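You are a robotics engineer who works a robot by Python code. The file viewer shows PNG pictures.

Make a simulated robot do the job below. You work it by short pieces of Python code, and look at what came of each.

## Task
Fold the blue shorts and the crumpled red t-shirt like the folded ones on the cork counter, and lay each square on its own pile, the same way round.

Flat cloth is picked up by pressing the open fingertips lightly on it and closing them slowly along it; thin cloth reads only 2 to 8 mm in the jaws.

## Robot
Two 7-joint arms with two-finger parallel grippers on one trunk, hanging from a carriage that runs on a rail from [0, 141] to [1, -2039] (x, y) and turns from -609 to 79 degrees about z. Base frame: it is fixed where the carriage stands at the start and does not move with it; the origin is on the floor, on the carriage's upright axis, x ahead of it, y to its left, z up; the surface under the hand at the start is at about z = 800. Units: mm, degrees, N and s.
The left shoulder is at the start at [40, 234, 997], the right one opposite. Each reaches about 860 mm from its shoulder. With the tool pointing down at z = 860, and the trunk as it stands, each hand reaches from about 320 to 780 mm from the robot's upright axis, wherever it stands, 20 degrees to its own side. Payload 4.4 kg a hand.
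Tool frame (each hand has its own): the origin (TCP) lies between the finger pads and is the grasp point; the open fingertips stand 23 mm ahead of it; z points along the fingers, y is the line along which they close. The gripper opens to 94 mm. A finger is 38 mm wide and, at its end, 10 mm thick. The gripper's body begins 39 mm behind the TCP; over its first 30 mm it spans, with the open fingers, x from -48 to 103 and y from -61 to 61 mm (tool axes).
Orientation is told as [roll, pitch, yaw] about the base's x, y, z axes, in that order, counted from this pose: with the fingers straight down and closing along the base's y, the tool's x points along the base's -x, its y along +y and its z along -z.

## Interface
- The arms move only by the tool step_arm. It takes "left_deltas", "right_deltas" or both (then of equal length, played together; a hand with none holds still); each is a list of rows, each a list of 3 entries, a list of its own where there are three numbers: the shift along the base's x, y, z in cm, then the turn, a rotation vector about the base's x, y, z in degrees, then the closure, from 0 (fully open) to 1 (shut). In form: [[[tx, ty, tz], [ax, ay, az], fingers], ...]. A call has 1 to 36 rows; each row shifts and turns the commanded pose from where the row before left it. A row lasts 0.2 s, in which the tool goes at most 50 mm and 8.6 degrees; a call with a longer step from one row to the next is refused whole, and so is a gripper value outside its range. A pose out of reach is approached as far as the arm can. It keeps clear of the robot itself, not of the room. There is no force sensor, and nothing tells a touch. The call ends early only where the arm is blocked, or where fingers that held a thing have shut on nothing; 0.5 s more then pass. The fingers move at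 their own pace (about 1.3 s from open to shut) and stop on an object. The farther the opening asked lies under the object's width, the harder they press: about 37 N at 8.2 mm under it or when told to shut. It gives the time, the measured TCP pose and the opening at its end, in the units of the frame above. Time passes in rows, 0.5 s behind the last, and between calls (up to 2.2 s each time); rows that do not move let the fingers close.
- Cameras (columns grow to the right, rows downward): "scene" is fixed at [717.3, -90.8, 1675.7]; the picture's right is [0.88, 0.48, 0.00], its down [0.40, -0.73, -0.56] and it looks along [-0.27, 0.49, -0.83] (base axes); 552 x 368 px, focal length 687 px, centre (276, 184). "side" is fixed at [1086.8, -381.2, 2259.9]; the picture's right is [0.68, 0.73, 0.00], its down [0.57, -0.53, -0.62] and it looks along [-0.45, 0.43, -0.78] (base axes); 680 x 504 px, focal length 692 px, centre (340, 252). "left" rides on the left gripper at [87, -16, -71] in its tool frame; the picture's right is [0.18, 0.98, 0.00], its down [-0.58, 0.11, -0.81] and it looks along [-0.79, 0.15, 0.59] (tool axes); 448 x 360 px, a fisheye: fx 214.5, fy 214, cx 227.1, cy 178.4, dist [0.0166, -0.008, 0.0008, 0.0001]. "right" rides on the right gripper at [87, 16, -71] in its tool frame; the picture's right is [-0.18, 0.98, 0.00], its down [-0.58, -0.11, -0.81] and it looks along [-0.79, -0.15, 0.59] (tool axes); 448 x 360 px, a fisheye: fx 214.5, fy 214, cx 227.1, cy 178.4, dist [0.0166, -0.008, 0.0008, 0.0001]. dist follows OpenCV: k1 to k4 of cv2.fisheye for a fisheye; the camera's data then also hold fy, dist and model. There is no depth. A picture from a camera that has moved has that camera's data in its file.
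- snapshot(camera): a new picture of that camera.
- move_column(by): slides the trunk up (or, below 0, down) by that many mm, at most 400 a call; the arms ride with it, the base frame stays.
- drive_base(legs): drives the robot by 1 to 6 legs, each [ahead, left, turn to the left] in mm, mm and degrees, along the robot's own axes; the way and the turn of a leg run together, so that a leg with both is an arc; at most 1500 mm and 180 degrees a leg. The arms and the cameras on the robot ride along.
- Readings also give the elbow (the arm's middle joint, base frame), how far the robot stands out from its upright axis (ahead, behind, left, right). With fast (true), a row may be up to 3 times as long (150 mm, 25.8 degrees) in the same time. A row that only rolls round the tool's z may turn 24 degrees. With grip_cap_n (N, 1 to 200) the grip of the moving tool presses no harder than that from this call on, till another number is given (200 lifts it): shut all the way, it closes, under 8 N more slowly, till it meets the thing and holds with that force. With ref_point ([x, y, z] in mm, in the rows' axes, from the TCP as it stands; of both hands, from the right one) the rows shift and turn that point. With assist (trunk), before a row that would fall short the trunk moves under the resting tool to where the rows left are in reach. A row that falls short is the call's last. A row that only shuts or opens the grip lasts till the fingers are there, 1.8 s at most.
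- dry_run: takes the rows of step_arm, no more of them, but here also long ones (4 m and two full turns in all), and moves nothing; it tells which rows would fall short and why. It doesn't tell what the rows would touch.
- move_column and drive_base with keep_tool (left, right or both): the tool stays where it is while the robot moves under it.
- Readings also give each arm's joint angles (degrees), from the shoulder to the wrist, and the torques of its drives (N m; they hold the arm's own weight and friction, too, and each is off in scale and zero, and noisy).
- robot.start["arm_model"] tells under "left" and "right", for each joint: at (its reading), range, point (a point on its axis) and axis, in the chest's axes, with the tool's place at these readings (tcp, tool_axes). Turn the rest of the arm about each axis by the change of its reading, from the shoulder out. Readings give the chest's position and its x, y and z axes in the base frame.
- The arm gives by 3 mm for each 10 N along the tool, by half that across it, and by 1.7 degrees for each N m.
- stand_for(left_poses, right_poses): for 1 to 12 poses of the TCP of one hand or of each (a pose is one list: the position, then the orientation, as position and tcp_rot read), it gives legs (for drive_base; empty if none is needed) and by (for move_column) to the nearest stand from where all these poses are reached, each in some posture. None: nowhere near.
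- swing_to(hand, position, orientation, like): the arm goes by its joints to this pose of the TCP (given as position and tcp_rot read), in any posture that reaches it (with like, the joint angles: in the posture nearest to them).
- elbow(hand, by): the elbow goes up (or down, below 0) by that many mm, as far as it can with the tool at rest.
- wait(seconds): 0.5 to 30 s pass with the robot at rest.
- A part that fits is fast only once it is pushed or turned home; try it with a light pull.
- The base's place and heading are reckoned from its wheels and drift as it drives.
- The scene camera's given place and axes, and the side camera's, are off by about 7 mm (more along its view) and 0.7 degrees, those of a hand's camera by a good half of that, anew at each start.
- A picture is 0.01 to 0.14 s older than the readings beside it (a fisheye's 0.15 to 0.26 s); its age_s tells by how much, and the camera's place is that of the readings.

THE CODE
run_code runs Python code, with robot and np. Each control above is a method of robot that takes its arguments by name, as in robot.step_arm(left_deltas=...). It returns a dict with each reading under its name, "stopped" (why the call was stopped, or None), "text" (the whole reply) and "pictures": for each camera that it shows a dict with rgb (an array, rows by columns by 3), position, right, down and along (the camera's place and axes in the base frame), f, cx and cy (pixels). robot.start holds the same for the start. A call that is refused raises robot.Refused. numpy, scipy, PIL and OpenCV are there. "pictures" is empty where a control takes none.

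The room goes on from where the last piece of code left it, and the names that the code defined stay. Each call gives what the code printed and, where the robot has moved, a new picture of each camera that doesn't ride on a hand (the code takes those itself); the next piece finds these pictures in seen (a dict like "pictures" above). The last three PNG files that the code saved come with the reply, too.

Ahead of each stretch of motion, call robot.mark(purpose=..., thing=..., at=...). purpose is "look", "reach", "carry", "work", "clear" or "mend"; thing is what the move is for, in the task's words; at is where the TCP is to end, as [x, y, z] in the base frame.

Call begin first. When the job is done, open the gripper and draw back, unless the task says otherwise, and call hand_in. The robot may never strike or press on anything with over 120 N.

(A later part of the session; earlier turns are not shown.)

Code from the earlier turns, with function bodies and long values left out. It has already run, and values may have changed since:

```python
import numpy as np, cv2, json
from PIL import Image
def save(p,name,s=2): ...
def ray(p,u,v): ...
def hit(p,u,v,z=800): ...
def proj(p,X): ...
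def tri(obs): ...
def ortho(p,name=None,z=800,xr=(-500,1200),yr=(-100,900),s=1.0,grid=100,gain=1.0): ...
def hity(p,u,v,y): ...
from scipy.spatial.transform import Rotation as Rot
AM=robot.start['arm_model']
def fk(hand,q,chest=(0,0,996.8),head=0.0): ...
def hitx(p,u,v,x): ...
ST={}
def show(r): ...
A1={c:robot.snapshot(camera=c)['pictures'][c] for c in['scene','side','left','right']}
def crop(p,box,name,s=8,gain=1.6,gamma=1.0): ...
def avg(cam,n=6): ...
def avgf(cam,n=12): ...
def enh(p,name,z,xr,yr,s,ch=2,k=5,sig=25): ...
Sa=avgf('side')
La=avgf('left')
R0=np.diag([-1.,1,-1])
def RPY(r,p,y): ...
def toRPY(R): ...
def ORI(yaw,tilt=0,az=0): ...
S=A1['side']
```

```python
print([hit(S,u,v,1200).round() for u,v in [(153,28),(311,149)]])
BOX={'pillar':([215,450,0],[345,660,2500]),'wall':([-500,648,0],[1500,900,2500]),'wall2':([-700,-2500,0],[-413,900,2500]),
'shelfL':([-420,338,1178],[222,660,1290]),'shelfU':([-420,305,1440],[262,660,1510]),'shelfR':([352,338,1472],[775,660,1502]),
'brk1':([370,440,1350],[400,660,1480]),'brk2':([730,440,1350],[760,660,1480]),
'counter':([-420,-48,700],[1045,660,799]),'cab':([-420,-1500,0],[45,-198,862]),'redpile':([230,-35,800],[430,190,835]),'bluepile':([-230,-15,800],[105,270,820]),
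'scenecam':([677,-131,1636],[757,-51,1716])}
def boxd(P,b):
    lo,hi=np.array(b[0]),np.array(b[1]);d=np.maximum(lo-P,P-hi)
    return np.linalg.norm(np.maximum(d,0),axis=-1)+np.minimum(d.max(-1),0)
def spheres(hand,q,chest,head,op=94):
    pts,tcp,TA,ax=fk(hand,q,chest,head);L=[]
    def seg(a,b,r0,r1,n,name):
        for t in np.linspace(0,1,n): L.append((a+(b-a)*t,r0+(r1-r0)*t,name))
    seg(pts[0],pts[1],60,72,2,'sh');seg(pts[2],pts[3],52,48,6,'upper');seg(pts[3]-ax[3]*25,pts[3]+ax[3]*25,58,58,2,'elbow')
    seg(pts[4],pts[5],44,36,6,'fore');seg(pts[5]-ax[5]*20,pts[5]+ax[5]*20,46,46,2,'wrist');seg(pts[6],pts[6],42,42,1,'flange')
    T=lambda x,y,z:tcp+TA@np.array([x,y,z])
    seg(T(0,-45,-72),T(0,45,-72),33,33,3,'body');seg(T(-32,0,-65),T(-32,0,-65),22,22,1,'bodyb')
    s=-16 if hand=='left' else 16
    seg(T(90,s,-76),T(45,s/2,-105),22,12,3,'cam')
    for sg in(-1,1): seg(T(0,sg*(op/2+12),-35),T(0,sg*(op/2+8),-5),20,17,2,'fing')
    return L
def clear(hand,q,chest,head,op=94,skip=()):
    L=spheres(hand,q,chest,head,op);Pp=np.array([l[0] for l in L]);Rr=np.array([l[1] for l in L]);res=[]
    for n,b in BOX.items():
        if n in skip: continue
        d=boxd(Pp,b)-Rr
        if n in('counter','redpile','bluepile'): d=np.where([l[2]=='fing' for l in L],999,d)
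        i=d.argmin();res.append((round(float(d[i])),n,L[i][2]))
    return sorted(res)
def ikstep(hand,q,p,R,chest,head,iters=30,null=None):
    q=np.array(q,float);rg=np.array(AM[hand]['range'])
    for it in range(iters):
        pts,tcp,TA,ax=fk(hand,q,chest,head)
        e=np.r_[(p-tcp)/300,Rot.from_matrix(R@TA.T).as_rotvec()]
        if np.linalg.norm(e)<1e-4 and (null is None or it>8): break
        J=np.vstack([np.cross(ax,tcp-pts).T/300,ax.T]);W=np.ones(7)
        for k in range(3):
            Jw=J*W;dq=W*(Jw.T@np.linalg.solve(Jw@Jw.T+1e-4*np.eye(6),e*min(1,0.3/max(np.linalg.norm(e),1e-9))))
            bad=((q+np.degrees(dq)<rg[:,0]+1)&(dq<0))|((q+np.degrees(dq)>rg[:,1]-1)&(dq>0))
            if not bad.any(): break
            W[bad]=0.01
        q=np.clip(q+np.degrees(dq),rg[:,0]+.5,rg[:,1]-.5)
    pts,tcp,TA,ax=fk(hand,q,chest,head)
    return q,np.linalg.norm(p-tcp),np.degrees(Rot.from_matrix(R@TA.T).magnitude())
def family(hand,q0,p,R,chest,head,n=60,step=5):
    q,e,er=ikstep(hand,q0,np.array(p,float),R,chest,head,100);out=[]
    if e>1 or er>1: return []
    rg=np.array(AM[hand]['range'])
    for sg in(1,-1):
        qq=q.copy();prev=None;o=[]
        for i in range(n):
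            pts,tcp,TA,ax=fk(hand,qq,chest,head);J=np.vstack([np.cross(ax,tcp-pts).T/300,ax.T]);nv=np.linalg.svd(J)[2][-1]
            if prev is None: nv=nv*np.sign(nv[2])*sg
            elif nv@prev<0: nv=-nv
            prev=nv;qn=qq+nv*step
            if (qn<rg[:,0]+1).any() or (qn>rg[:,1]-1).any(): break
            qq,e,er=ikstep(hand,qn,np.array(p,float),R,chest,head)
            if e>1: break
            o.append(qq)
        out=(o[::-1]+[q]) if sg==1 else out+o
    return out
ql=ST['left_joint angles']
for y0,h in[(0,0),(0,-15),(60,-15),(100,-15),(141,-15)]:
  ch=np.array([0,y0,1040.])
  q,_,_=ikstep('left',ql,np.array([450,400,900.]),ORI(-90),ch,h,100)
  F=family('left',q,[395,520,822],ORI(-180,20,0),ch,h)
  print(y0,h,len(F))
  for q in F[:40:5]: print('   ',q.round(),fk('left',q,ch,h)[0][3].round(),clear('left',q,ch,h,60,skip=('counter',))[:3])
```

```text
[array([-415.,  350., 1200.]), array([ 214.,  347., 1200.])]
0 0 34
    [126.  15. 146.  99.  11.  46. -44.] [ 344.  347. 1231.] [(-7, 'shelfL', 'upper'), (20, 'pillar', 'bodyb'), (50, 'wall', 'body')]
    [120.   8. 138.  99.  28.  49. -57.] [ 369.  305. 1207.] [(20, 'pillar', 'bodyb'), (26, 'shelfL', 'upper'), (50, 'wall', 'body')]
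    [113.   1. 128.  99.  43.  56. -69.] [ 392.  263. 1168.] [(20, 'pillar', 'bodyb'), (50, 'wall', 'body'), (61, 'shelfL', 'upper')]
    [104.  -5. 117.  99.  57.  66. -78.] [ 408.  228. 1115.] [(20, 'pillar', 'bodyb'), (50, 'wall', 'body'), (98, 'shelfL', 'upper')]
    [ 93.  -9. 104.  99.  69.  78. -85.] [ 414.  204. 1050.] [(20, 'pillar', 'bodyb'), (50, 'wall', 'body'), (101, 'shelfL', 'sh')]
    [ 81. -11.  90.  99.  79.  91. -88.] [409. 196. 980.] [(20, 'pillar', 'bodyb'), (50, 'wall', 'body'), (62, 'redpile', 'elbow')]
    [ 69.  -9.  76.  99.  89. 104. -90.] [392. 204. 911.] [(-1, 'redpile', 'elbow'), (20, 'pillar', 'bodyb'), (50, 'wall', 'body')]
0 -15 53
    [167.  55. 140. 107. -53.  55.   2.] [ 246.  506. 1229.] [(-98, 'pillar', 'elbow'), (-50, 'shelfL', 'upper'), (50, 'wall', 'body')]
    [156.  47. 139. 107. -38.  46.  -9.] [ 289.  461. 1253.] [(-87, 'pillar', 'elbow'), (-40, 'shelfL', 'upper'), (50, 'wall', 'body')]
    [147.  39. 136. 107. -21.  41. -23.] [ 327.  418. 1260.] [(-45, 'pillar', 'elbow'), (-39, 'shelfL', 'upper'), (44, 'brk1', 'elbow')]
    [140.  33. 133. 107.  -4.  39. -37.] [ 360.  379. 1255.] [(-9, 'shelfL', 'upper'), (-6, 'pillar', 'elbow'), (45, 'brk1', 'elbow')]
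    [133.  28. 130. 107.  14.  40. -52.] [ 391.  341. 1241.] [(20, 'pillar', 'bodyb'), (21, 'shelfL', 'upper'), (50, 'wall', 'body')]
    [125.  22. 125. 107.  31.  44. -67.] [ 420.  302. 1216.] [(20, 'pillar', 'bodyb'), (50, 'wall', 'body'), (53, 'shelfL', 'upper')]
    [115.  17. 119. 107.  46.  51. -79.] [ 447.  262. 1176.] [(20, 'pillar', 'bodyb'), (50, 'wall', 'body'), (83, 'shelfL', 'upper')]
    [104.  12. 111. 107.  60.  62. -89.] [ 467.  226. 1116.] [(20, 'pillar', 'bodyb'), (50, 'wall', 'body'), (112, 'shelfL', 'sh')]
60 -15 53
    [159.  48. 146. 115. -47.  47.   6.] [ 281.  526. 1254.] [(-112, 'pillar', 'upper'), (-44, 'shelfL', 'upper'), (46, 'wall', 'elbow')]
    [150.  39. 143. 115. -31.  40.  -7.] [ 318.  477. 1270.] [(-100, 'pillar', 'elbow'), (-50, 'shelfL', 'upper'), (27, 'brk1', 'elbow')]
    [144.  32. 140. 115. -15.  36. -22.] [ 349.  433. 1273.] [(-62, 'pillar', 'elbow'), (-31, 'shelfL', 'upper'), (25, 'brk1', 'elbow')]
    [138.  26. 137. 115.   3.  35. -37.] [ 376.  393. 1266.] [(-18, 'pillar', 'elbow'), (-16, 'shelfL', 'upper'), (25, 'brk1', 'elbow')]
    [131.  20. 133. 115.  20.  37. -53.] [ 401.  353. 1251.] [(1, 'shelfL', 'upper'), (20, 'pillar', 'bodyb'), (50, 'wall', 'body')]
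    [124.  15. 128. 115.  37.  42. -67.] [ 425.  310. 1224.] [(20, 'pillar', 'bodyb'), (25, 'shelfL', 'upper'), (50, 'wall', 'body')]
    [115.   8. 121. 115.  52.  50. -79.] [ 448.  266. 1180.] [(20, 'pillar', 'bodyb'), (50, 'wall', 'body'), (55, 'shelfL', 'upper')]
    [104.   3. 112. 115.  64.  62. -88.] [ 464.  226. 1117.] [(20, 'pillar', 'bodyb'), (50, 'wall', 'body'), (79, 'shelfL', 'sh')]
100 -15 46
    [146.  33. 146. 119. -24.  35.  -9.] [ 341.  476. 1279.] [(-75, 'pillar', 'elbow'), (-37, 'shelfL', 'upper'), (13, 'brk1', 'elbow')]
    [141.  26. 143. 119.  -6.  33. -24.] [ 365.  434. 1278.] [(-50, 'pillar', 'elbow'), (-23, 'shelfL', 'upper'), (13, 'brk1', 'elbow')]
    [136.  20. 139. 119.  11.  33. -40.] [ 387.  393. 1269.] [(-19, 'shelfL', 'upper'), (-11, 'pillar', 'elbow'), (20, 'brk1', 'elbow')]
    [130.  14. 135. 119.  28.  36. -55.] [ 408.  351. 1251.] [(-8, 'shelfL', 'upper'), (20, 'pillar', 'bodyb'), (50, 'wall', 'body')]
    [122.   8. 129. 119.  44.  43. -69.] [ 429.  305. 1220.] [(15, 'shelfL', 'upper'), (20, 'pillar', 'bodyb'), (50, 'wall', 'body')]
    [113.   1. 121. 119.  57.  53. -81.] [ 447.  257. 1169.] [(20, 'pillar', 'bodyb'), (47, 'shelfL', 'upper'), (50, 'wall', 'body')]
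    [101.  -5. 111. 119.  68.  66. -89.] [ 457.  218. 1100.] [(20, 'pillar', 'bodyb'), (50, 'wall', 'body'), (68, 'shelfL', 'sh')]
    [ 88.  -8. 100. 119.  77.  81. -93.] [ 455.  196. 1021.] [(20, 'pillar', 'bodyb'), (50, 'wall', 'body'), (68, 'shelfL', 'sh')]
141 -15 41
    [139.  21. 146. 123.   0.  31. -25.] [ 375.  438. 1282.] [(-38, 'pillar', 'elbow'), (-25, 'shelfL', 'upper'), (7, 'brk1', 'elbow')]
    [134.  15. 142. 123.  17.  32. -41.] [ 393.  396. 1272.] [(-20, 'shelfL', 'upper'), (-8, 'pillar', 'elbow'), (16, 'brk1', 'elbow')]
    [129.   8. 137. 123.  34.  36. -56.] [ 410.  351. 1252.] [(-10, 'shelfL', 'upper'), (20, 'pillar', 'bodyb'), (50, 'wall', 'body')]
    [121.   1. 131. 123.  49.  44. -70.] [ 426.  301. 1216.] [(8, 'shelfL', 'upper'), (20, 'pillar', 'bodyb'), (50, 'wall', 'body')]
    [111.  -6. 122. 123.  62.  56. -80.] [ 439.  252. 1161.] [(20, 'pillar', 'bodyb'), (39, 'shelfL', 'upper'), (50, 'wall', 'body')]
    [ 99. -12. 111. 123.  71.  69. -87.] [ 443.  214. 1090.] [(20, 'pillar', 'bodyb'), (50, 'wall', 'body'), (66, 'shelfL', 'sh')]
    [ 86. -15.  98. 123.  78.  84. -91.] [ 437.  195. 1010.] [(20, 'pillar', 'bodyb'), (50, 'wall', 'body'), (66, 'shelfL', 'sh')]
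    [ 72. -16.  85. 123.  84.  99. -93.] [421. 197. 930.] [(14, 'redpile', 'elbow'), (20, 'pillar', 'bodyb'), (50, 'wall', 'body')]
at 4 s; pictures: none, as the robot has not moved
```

```python
from scipy.interpolate import PchipInterpolator, CubicHermiteSpline
from scipy.spatial.transform import Slerp
CMD={}
def sync(hands=('left','right')):
    for h in hands:
        CMD[h]=[np.array(ST[h+'_position'],float),RPY(*ST[h+'_tcp_rot']),CMD[h][2] if h in CMD else 94.]
def stand():
    a=np.array(ST['chest axes']);return np.array(ST['chest position'],float),np.degrees(np.arctan2(a[0][1],a[0][0]))
def sample(start,wps):
    "wps: (rows,pos,R,opening); None keeps the last"
    ts=[0];ps=[start[0]];Rs=[start[1]];os_=[start[2]]
    for n,p,R,o in wps:
        ts.append(ts[-1]+n);ps.append(ps[-1] if p is None else np.array(p,float));Rs.append(Rs[-1] if R is None else R);os_.append(os_[-1] if o is None else o)
    ts=np.array(ts,float);ps=np.array(ps);T=np.arange(1,ts[-1]+1)
    def herm(y):
        d=PchipInterpolator(ts,y).derivative()(ts);d[0]=0.5*(y[1]-y[0])/(ts[1]-ts[0]);d[-1]=0.25*(y[-1]-y[-2])/(ts[-1]-ts[-2])
        return CubicHermiteSpline(ts,y,d)(T)
    Pp=herm(ps);RR=Slerp(ts,Rot.from_matrix(np.array(Rs)))(T).as_matrix();O=np.interp(T,ts,os_)
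    return [[Pp[i],RR[i],O[i]] for i in range(len(T))]
def rows(start,seq):
    out=[];a=start
    for b in seq:
        out.append([((b[0]-a[0])/10).round(4).tolist(),np.degrees(Rot.from_matrix(b[1]@a[1].T).as_rotvec()).round(4).tolist(),float(np.clip(1-b[2]/94,0,1))]);a=b
    return out
def sim(hand,seq,q=None,st=None,skip=('counter',),verbose=True,every=4):
    ch,hd=st or stand();q=np.array(ST[hand+'_joint angles'] if q is None else q,float);worst=None;Q=[]
    for i,(p,R,o) in enumerate(seq):
        q,e,er=ikstep(hand,q,p,R,ch,hd);c=clear(hand,q,ch,hd,max(o,0),skip);Q.append(q)
        if worst is None or c[0]<worst[0]: worst=(c[0],i)
        if verbose and(i%every==every-1 or i==len(seq)-1 or e>1 or er>1): print(' ',hand,i,p.round(),q.round(),'el',fk(hand,q,ch,hd)[0][3].round(),'err',round(e),round(er),c[:2])
    print(hand,'worst',worst);return Q
def selfd(Ql,Qr,st=None):
    ch,hd=st or stand();w=(999,)
    for i,(a,b) in enumerate(zip(Ql,Qr)):
        A=spheres('left',a,ch,hd,40);B=spheres('right',b,ch,hd,40)
        D=np.linalg.norm(np.array([x[0] for x in A])[:,None]-np.array([x[0] for x in B])[None],axis=-1)-np.array([x[1] for x in A])[:,None]-np.array([x[1] for x in B])[None]
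        j,k=np.unravel_index(D.argmin(),D.shape)
        if D[j,k]<w[0]: w=(round(D[j,k]),i,A[j][2],B[k][2])
    print('arm-arm',w);return w
def plan(left=None,right=None):
    seq={h:sample(CMD[h],w) for h,w in(('left',left),('right',right)) if w}
    n=max(len(s) for s in seq.values())
    for s in seq.values():
        while len(s)<n: s.append(s[-1])
    return seq
def check(seq,every=4,verbose=True,dry=True):
    n=len(next(iter(seq.values())));Q={}
    for h in('left','right'):
        Q[h]=sim(h,seq[h],every=every,verbose=verbose) if h in seq else [np.array(ST[h+'_joint angles'],float)]*n
    selfd(Q['left'],Q['right'])
    kw={h+'_deltas':rows(CMD[h],s) for h,s in seq.items()}
    for k,v in kw.items(): print(k,len(v),'max step',round(max(np.linalg.norm(r[0]) for r in v)*10,1),round(max(np.linalg.norm(r[1]) for r in v),1))
    if dry and n<=36: print(robot.dry_run(**kw)['text'])
    return Q
def run(seq,**opt):
    n=len(next(iter(seq.values())))
    for a in range(0,n,36):
        kw={h+'_deltas':rows(CMD[h],s[a:a+36]) for h,s in seq.items()}
        r=robot.step_arm(**kw,**opt)
        for h,s in seq.items(): CMD[h]=list(s[min(a+36,n)-1])
        show(r)
        if r['stopped'] or 'short' in r['text']:
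            print(r['text']);break
    for h in seq: print(h,'off cmd',(np.array(ST[h+'_position'])-CMD[h][0]).round(1),'torq',ST[h+'_joint torques'])
    return r
def go(left=None,right=None,**opt): return run(plan(left,right),**opt)
def snap(c): return robot.snapshot(camera=c)['pictures'][c]
def rel(p,R,to,frm=None):
    "the pose to take now so that it becomes p,R at the stand 'to'"
    c0,h0=frm or stand();c1,h1=to;M=Rot.from_euler('z',h0-h1,degrees=True).as_matrix()
    return M@(np.array(p,float)-c1)+c0,M@R
sync()
T1=(np.array([0,135,1040.]),-12)
pL,RL=rel([480,500,930],ORI(-180,8,0),T1);pR,RR=rel([520,60,950],ORI(-90),T1)
print(pL,toRPY(RL),pR,toRPY(RR))
mid=(CMD['left'][0]+pL)/2
seq=plan(left=[(10,mid,ORI(-84,4,0),None),(10,pL,RL,56)],right=[(20,pR,RR,56)])
Q=check(seq)
for q in family('left',Q['left'][-1],[480,500,930],ORI(-180,8,0),*T1)[::4]: print(q.round(),fk('left',q,*T1)[0][3].round(),clear('left',q,*T1,60,skip=('counter',))[:2])
```

```text
[393.57739709 114.96084588 966.5       ] [   0.           -8.         -167.99427042] [ 524.22665127 -307.09456799  986.5       ] [  0.           0.         -77.99427042]
  left 3 [ 393.  106. 1073.] [152.  -6. 134. 112.  28.  57.  89.] el [ 235. -125. 1397.] err 0 0 [(155, 'cab', 'sh'), (194, 'shelfL', 'cam')]
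  left 7 [ 393.  108. 1044.] [154.   1. 142. 113.  18.  50.  65.] el [ 226.  -83. 1402.] err 0 0 [(155, 'cab', 'sh'), (183, 'shelfL', 'cam')]
  left 11 [ 393.  111. 1016.] [153.   5. 145. 113.  13.  46.  36.] el [ 231.  -56. 1396.] err 0 0 [(155, 'cab', 'sh'), (201, 'bluepile', 'sh')]
  left 15 [393. 113. 985.] [149.   6. 145. 113.  15.  45.  -0.] el [ 254.  -49. 1380.] err 0 0 [(155, 'cab', 'sh'), (186, 'redpile', 'body')]
  left 19 [394. 115. 966.] [146.   6. 145. 113.  17.  44. -35.] el [ 270.  -48. 1367.] err 0 0 [(155, 'cab', 'sh'), (170, 'redpile', 'body')]
left worst ((155, 'cab', 'sh'), 0)
  right 3 [ 606. -325. 1185.] [ 129.   -7. -129.   43.  -34.   95. -127.] el [ 340. -508. 1293.] err 0 0 [(142, 'cab', 'sh'), (304, 'scenecam', 'wrist')]
  right 7 [ 582. -320. 1128.] [ 132.   -4. -132.   61.  -32.   82. -106.] el [ 332. -530. 1309.] err 0 0 [(142, 'cab', 'sh'), (356, 'scenecam', 'wrist')]
  right 11 [ 557. -314. 1067.] [ 133.   -4. -136.   73.  -30.   70.  -87.] el [ 327. -531. 1315.] err 0 0 [(142, 'cab', 'sh'), (355, 'redpile', 'cam')]
  right 15 [ 536. -310. 1015.] [ 134.   -6. -141.   82.  -28.   60.  -70.] el [ 324. -517. 1315.] err 0 0 [(142, 'cab', 'sh'), (305, 'redpile', 'cam')]
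  right 19 [ 524. -307.  986.] [ 134.   -9. -145.   85.  -24.   54.  -56.] el [ 320. -500. 1315.] err 0 0 [(142, 'cab', 'sh'), (283, 'redpile', 'cam')]
right worst ((142, 'cab', 'sh'), 0)
arm-arm (196, 0, 'elbow', 'elbow')
left_deltas 20 max step 8.0 8.4
right_deltas 20 max step 16.9 3.9
every row is in reach
[146.   6. 145. 113.  17.  44. -35.] [ 325.  367. 1331.] [(-51, 'shelfL', 'upper'), (3, 'pillar', 'elbow')]
[141.   0. 139. 113.  29.  47. -46.] [ 342.  325. 1315.] [(-41, 'shelfL', 'upper'), (46, 'brk1', 'elbow')]
[135.  -6. 132. 113.  41.  53. -56.] [ 359.  284. 1290.] [(-20, 'shelfL', 'upper'), (70, 'wall', 'body')]
[127. -11. 123. 113.  51.  60. -65.] [ 377.  245. 1253.] [(4, 'shelfL', 'upper'), (70, 'wall', 'body')]
[119. -16. 113. 113.  60.  70. -72.] [ 394.  214. 1206.] [(30, 'shelfL', 'upper'), (70, 'wall', 'body')]
[109. -19. 103. 113.  68.  79. -77.] [ 407.  193. 1152.] [(55, 'shelfL', 'upper'), (70, 'wall', 'body')]
[ 99. -20.  91. 113.  74.  90. -80.] [ 418.  184. 1094.] [(66, 'shelfL', 'sh'), (70, 'wall', 'body')]
[ 88. -19.  80. 113.  80. 101. -83.] [ 424.  187. 1035.] [(66, 'shelfL', 'sh'), (70, 'wall', 'body')]
[ 78. -17.  68. 113.  85. 112. -84.] [425. 204. 976.] [(62, 'redpile', 'elbow'), (66, 'shelfL', 'sh')]
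at 4 s; pictures: scene, side
```

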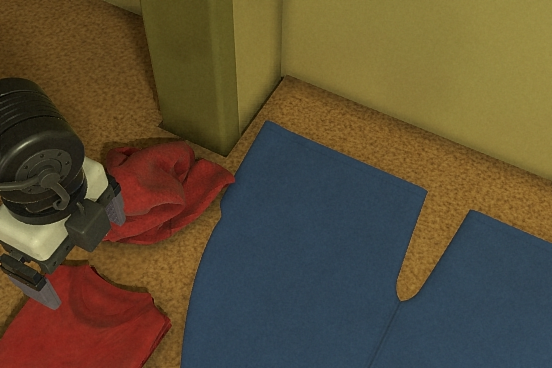

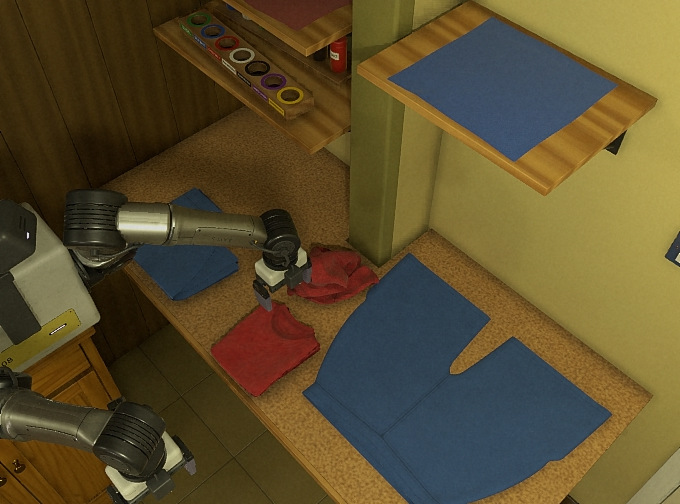

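```python
T1=(np.array([0,20,1076.]),-12)
pW,RW=np.array([470,490,935.]),ORI(-180,8,0)
F=family('left',Q['left'][-1],pW,RW,*T1)
for q in F[::3]: print(q.round(),fk('left',q,*T1)[0][3].round(),clear('left',q,*T1,94,skip=('counter',))[:3])
qT=min([q for q in F if q[4]>0],key=lambda q:abs(fk('left',q,*T1)[0][3][2]-1190))
pL,RL=rel(pW,RW,T1);print('target',qT.round(),pL,toRPY(RL))
q0=np.array(ST['left_joint angles'])
for t in np.linspace(0,1,6):
    q=q0+(qT-q0)*t;print(fk('left',q,*stand())[1].round(),clear('left',q,*stand())[:2])
for t in np.linspace(0,1,8):
    st=(stand()[0]*(1-t)+T1[0]*t,-12*t);print(fk('left',qT,*st)[1].round(),clear('left',qT,*st)[:3])
```

```text
[151.  29. 146. 105. -12.  42. -22.] [ 302.  394. 1344.] [(-40, 'shelfL', 'upper'), (-24, 'pillar', 'elbow'), (27, 'brk1', 'elbow')]
[148.  24. 142. 105.  -2.  42. -30.] [ 319.  367. 1344.] [(-24, 'shelfL', 'upper'), (3, 'pillar', 'elbow'), (24, 'brk1', 'elbow')]
[144.  20. 139. 105.   8.  42. -39.] [ 335.  341. 1340.] [(-8, 'shelfL', 'upper'), (30, 'pillar', 'elbow'), (34, 'brk1', 'elbow')]
[140.  16. 135. 105.  19.  44. -48.] [ 352.  314. 1333.] [(10, 'shelfL', 'upper'), (52, 'brk1', 'elbow'), (56, 'pillar', 'fore')]
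[136.  13. 131. 105.  29.  46. -56.] [ 369.  287. 1321.] [(28, 'shelfL', 'upper'), (73, 'pillar', 'fore'), (77, 'brk1', 'elbow')]
[131.   9. 127. 105.  38.  50. -64.] [ 387.  260. 1303.] [(43, 'shelfL', 'upper'), (79, 'wall', 'fing'), (80, 'pillar', 'bodyb')]
[126.   5. 122. 105.  47.  55. -71.] [ 404.  234. 1279.] [(55, 'shelfL', 'upper'), (79, 'wall', 'fing'), (80, 'pillar', 'bodyb')]
[120.   2. 116. 105.  55.  61. -77.] [ 420.  210. 1248.] [(68, 'shelfL', 'upper'), (79, 'wall', 'fing'), (80, 'pillar', 'bodyb')]
[113.  -1. 109. 105.  63.  68. -81.] [ 435.  190. 1212.] [(69, 'shelfL', 'sh'), (79, 'wall', 'fing'), (80, 'pillar', 'bodyb')]
[105.  -3. 102. 105.  69.  76. -85.] [ 446.  175. 1170.] [(69, 'shelfL', 'sh'), (79, 'wall', 'fing'), (80, 'pillar', 'bodyb')]
[ 98.  -4.  95. 105.  75.  84. -88.] [ 453.  167. 1125.] [(69, 'shelfL', 'sh'), (79, 'wall', 'fing'), (80, 'pillar', 'bodyb')]
[ 90.  -4.  87. 105.  81.  93. -89.] [ 456.  165. 1079.] [(69, 'shelfL', 'sh'), (79, 'wall', 'fing'), (80, 'pillar', 'bodyb')]
[ 82.  -3.  80. 105.  87. 102. -90.] [ 455.  171. 1032.] [(69, 'shelfL', 'sh'), (79, 'wall', 'fing'), (80, 'pillar', 'bodyb')]
[ 75.  -2.  72. 105.  92. 110. -91.] [449. 184. 988.] [(69, 'shelfL', 'sh'), (72, 'redpile', 'elbow'), (79, 'wall', 'fing')]
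target [108.  -3. 104. 105.  67.  73. -84.] [361.95513106 215.58406533 935.5       ] [   0.           -8.         -167.99427042]
[ 393.  104. 1093.] [(155, 'cab', 'sh'), (201, 'bluepile', 'sh')]
[ 393.  124. 1057.] [(155, 'cab', 'sh'), (180, 'shelfL', 'cam')]
[ 390.  145. 1023.] [(155, 'cab', 'sh'), (163, 'shelfL', 'cam')]
[384. 168. 991.] [(155, 'cab', 'sh'), (169, 'pillar', 'cam')]
[374. 191. 962.] [(155, 'cab', 'sh'), (163, 'redpile', 'body')]
[362. 216. 936.] [(139, 'redpile', 'body'), (155, 'cab', 'sh')]
[362. 216. 936.] [(139, 'redpile', 'body'), (155, 'cab', 'sh'), (156, 'pillar', 'fing')]
[379. 256. 935.] [(118, 'pillar', 'fing'), (140, 'redpile', 'body'), (149, 'shelfL', 'wrist')]
[395. 296. 935.] [(85, 'pillar', 'fing'), (150, 'redpile', 'body'), (150, 'shelfL', 'wrist')]
[411. 336. 935.] [(64, 'pillar', 'fing'), (161, 'shelfL', 'wrist'), (167, 'redpile', 'body')]
[426. 375. 935.] [(59, 'pillar', 'body'), (175, 'counter', 'body'), (175, 'shelfL', 'wrist')]
[441. 414. 935.] [(58, 'pillar', 'wrist'), (149, 'shelfL', 'sh'), (155, 'wall', 'fing')]
[456. 452. 935.] [(66, 'pillar', 'bodyb'), (106, 'shelfL', 'sh'), (117, 'wall', 'fing')]
[470. 490. 935.] [(69, 'shelfL', 'sh'), (79, 'wall', 'fing'), (80, 'pillar', 'bodyb')]
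at 4 s; pictures: none, as the robot has not moved
```

```python
robot.mark(purpose='reach',thing='the blue shorts',at=[402,526,823])
r=show(robot.swing_to(hand='left',position=pL.tolist(),orientation=toRPY(RL).tolist(),like=qT.tolist()))
print(r['text'])
B1={c:avg(c,4) for c in['left','side','scene']}
save(B1['left'],'left.png',3)
ortho(B1['left'],'o1.png',z=800,xr=(-300,500),yr=(-100,660),s=1.5)
```

```text
t 8.4 stopped None
left [362.2 215.  935.3] [   0.    -7.8 -167.9] open 94.0 q [108.  -2. 104. 105.  68.  73. -84.] elbow [400.0, -95.0, 1185.0]
right [ 621.3 -329.4 1223.2] [ 0.1 -0.2 -0.1] open 94.0 q [ 122.  -17. -131.   11.  -36.  111. -153.] elbow [350.0, -446.0, 1243.0]
base [-0.5, -341.9, 0.1] chest [0.0, -343.0, 1076.4]
time_s: 8.4
left_position: [362.2, 215.0, 935.3]
left_tcp_rot: [0.0, -7.8, -167.9]
left_opening: 94.0
left_joint angles: [108.0, -2.5, 104.3, 105.4, 67.5, 73.4, -84.0]
left_joint torques: [17.09, -1.84, -7.9, -2.32, -0.14, -0.09, 0.07]
left_elbow: [400.0, -95.0, 1185.0]
right_position: [621.3, -329.4, 1223.2]
right_tcp_rot: [0.1, -0.2, -0.1]
right_opening: 94.0
right_joint angles: [121.5, -16.9, -130.8, 10.7, -35.9, 111.2, -153.1]
right_joint torques: [20.71, 4.91, 0.08, -6.15, 0.14, 0.02, 0.01]
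right_elbow: [350.0, -446.0, 1243.0]
trunk travel left (down, up): [-374.0, 396.0]
robot x, y, heading: [-0.5, -341.9, 0.1]
stands out: [670.0, 90.0, 620.0, 310.0]
chest position: [0.0, -343.0, 1076.4]
chest axes: [[1.0, -0.0001, 0.0], [0.0001, 1.0, 0.0], [0.0, 0.0, 1.0]]
at 8 s; pictures: scene, side, left.png, o1.png
```

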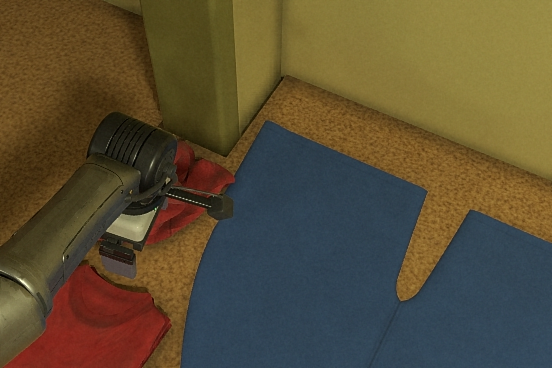

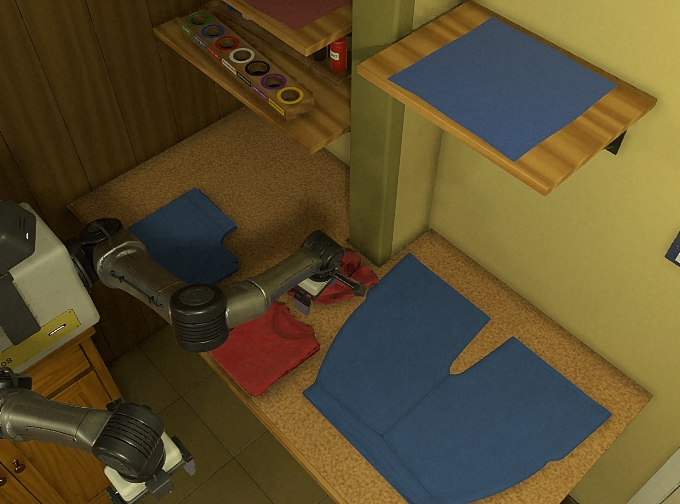

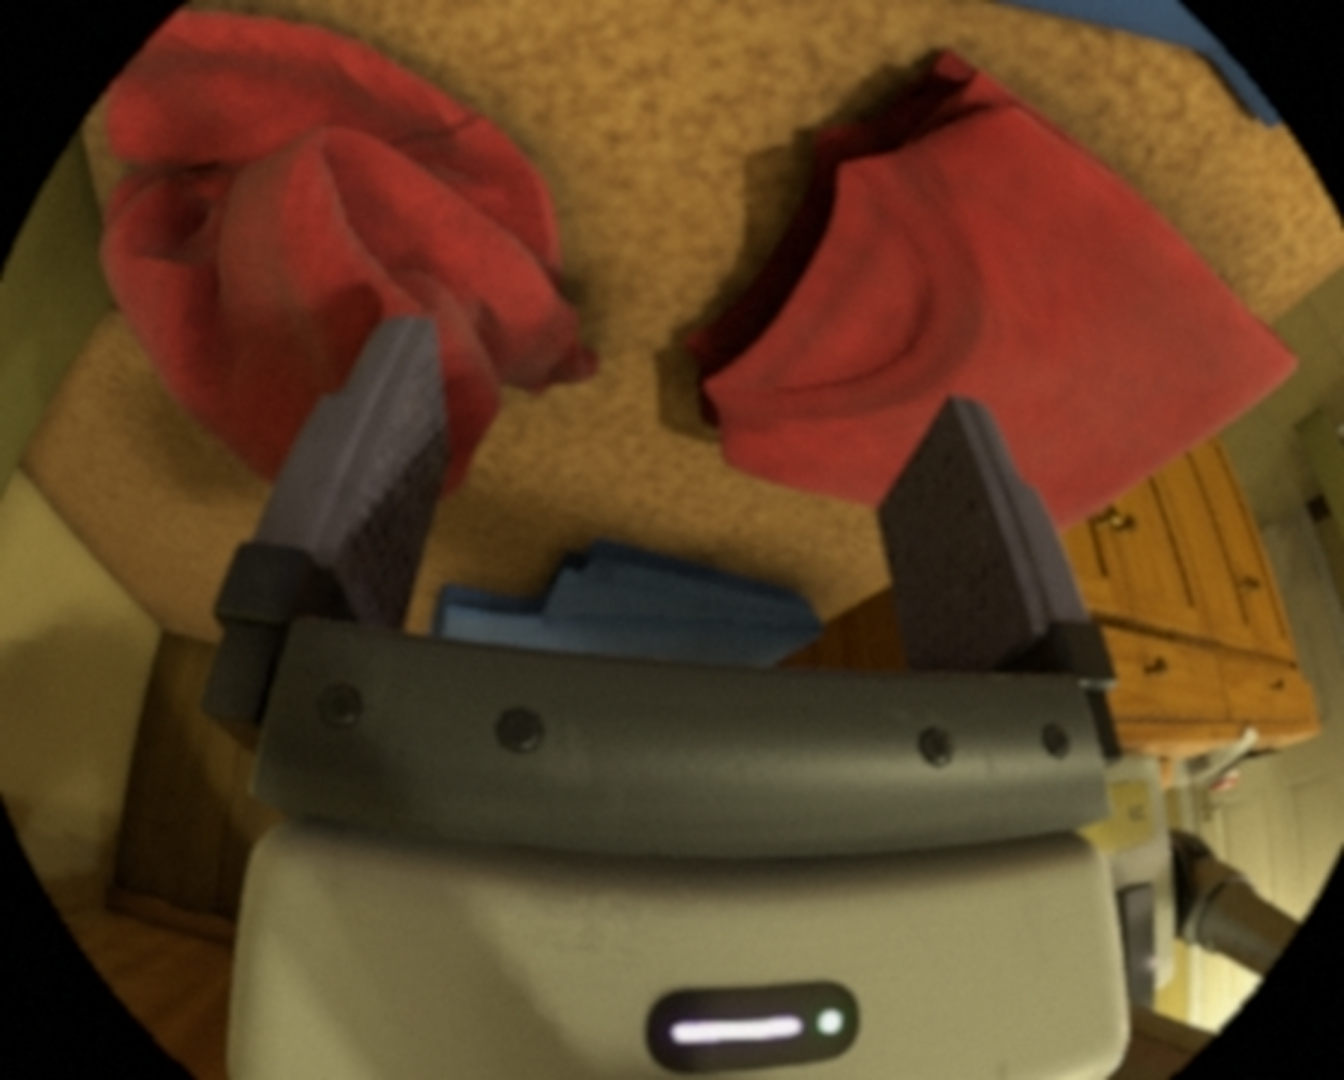

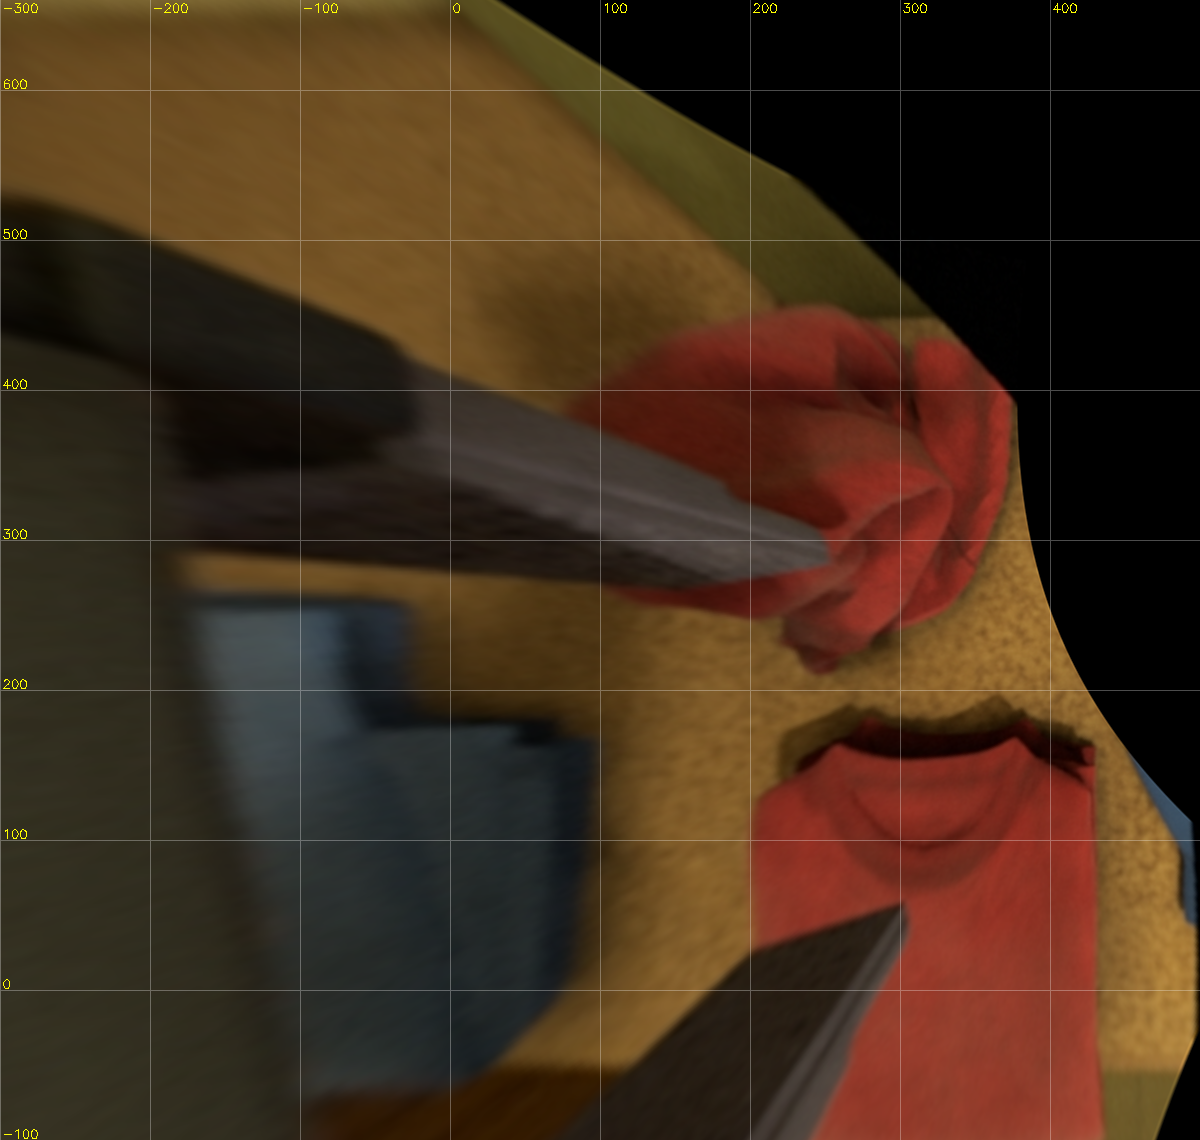

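```python
Sb=avgf('side');Lb=avgf('left',8)
enh(Sb,'e2.png',815,(-260,140),(-60,300),3)
crop(Lb,(210,0,448,200),'c1.png',s=6,gain=1.5,gamma=0.55)
crop(Sb,(110,170,260,310),'c2.png',s=9,gain=2.2)
Sc=A1['scene']
print('collar R',tri([(Lb,845/3-.5,165/3-.5),(Sc,149.5,292.5),(Sa,312.5,329)]))
print('collar L',tri([(Lb,706/3-.5,385/3-.5),(Sc,87,263.5),(Sa,284.5,304.5)]))
print('shoulder R',tri([(Lb,1010/3-.5,105/3-.5),(Sc,164,321),(Sa,316,344)]))
print('fold R',tri([(Lb,1297/3-.5,360/3-.5),(Sa,256,395)]))
print('blue waist corner',tri([(Lb,445/3-.5,607/3-.5),(Sb,236,225)]))
```

```text
collar R (array([384. , 178.8, 829.8]), [4.6, 7.9, 5.3])
collar L (array([280.6, 174.9, 827. ]), [2.5, 7.5, 7.2])
shoulder R (array([426.1, 153.6, 837.7]), [5.4, 8.6, 5.4])
fold R (array([436.3, -28.4, 840. ]), [2.7, 2.7])
blue waist corner (array([ -7.9, 254.4, 826.9]), [0.1, 0.1])
at 8 s; pictures: e2.png, c1.png, c2.png
```

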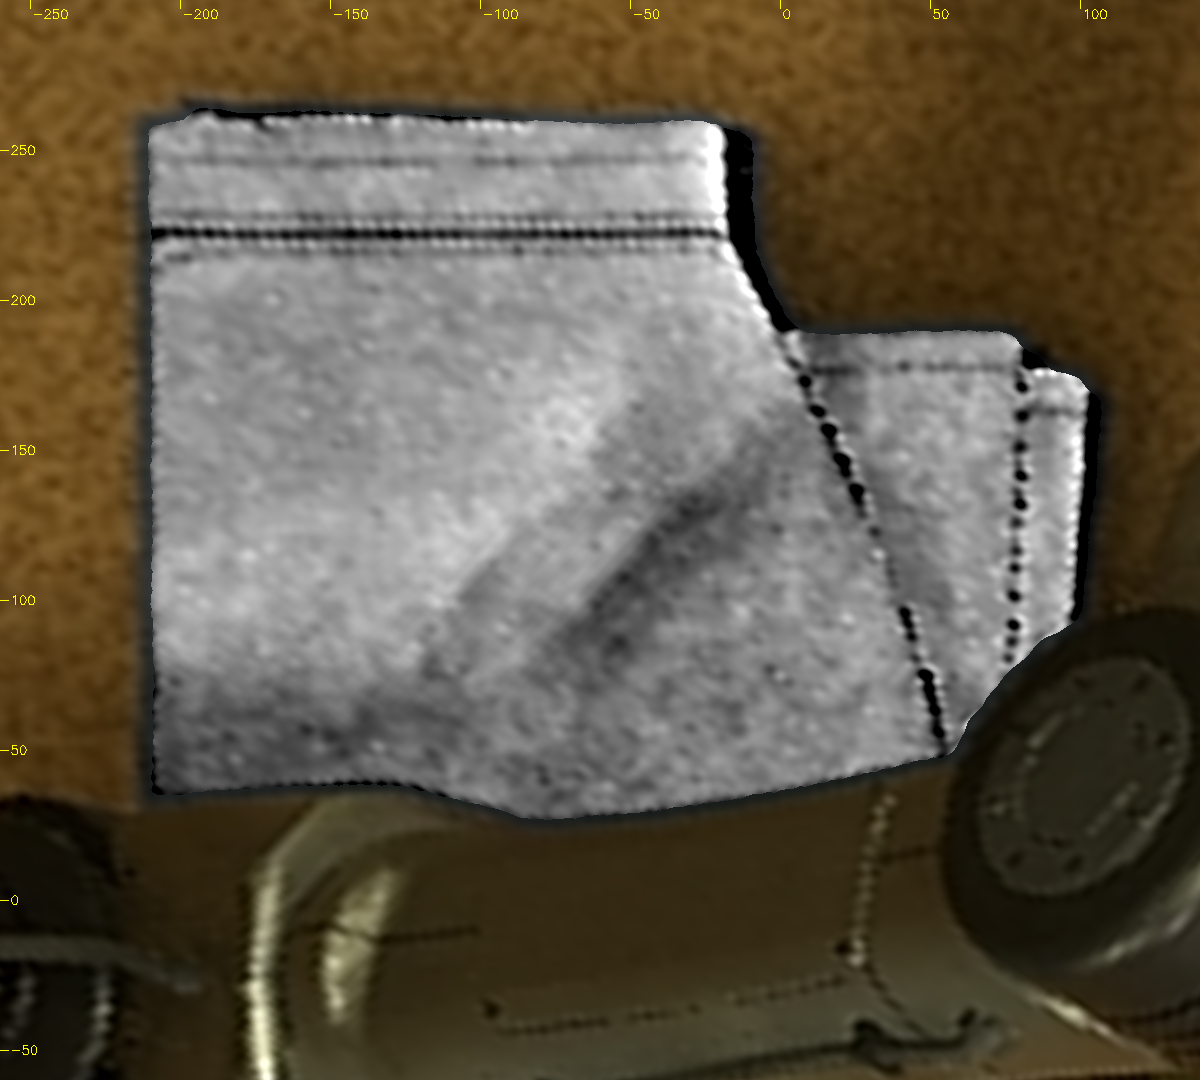

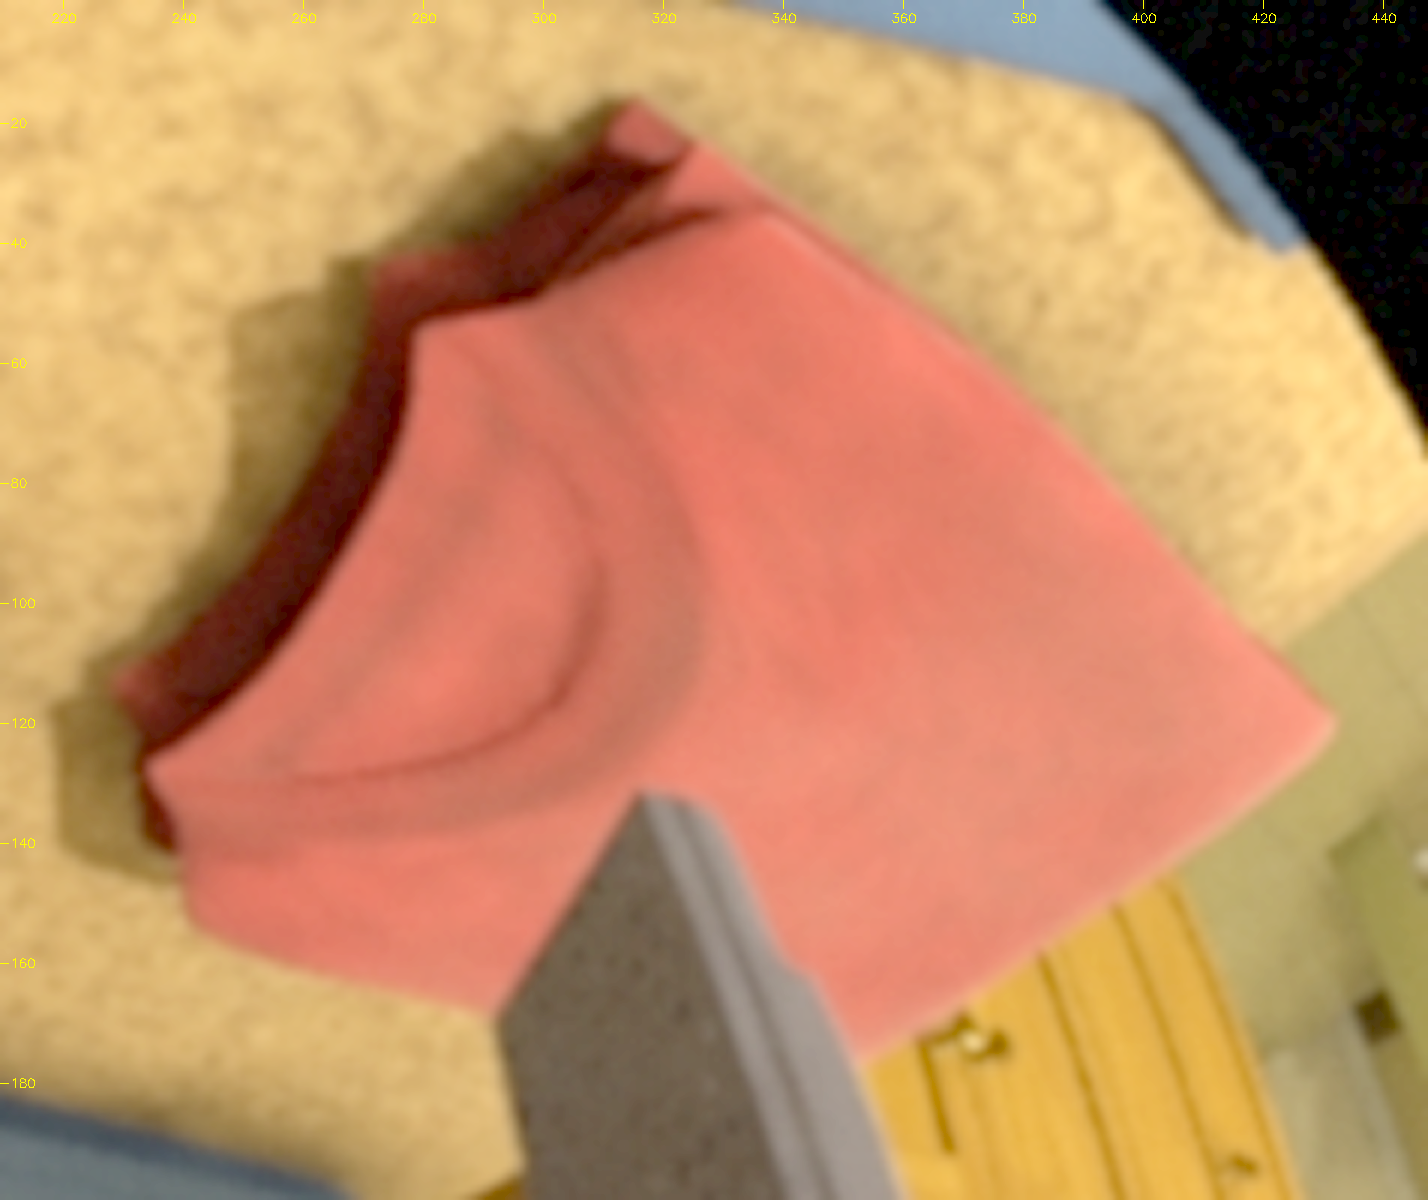

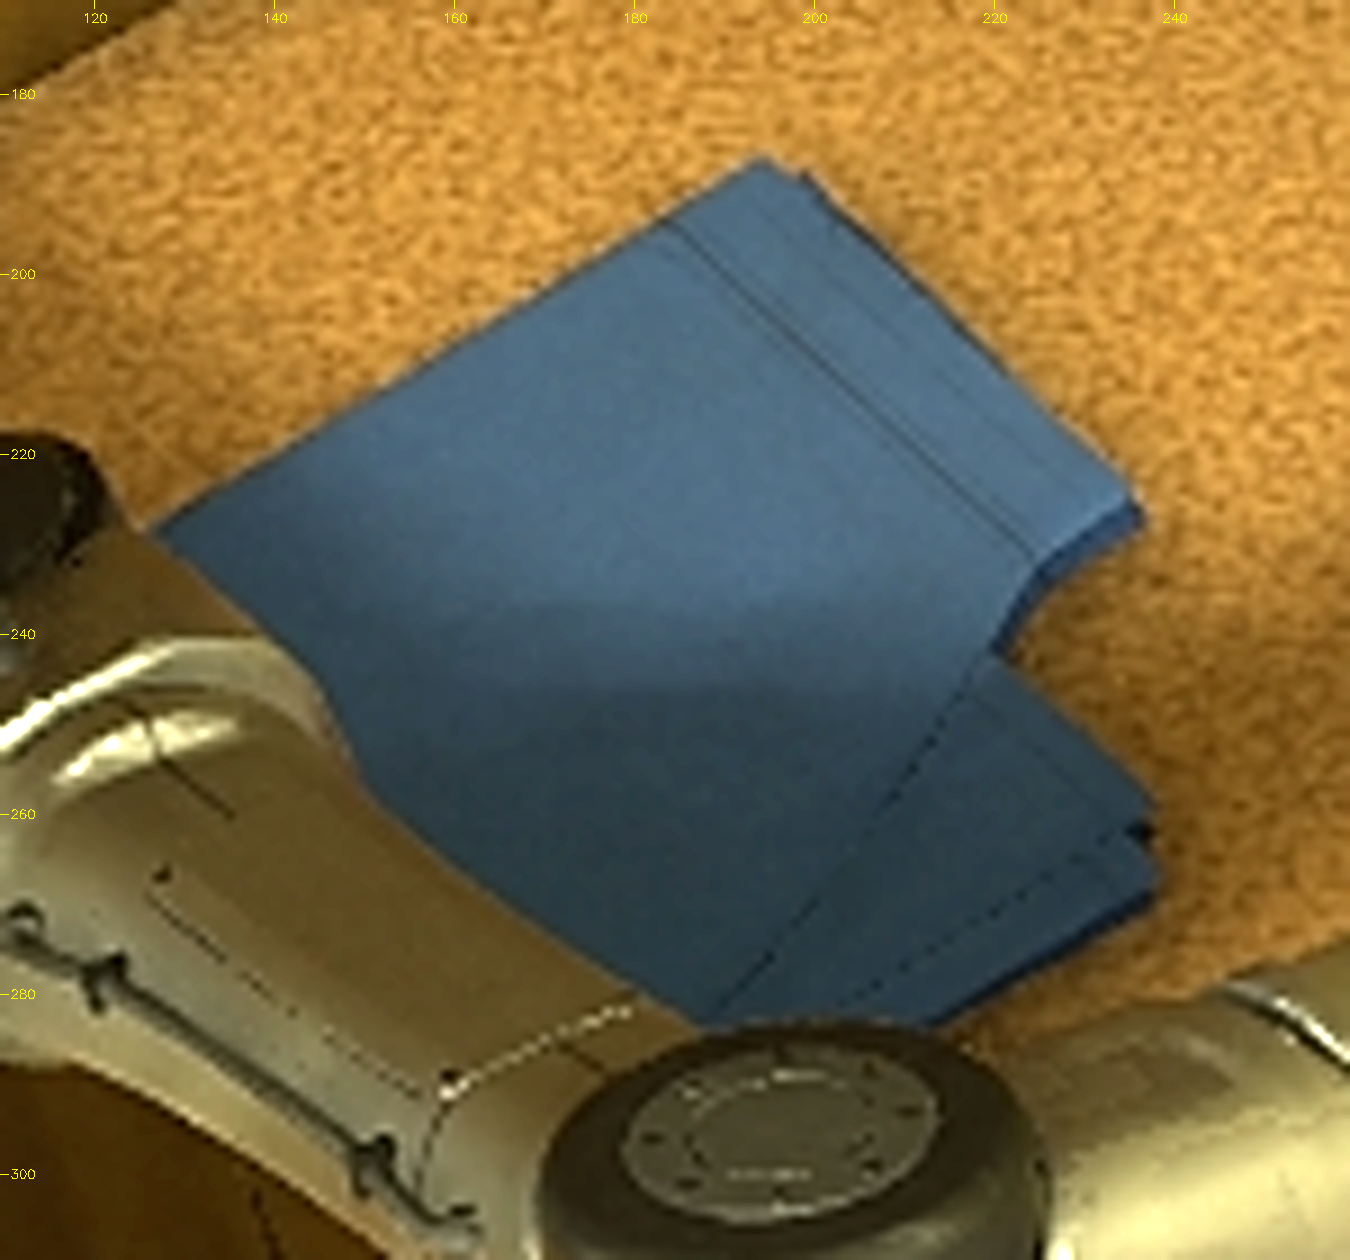

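```python
r=show(robot.drive_base(legs=[[0,362,-12]]))
print(r['text'][:200] if r['stopped'] else '')
B2={c:avg(c,4) for c in['left','right','side','scene']}
save(B2['left'],'left.png',3);save(B2['right'],'right.png',2.5)
ortho(B2['left'],'o1.png',z=801,xr=(200,620),yr=(300,660),s=3,grid=50,gain=1.5)
```

```text
t 11.1 stopped None
left [473.2 483.5 935.2] [  0.   -7.8 179.8] open 94.0 q [108.  -2. 104. 105.  68.  73. -84.] elbow [443.0, 173.0, 1185.0]
right [ 609.6 -103.7 1223.1] [  0.1  -0.2 -12.4] open 94.0 q [ 122.  -17. -131.   11.  -36.  111. -153.] elbow [320.0, -159.0, 1243.0]
base [-2.9, 19.5, -12.3] chest [-0.2, 16.2, 1076.4]
at 11 s; pictures: scene, side, left.png, right.png, o1.png
```

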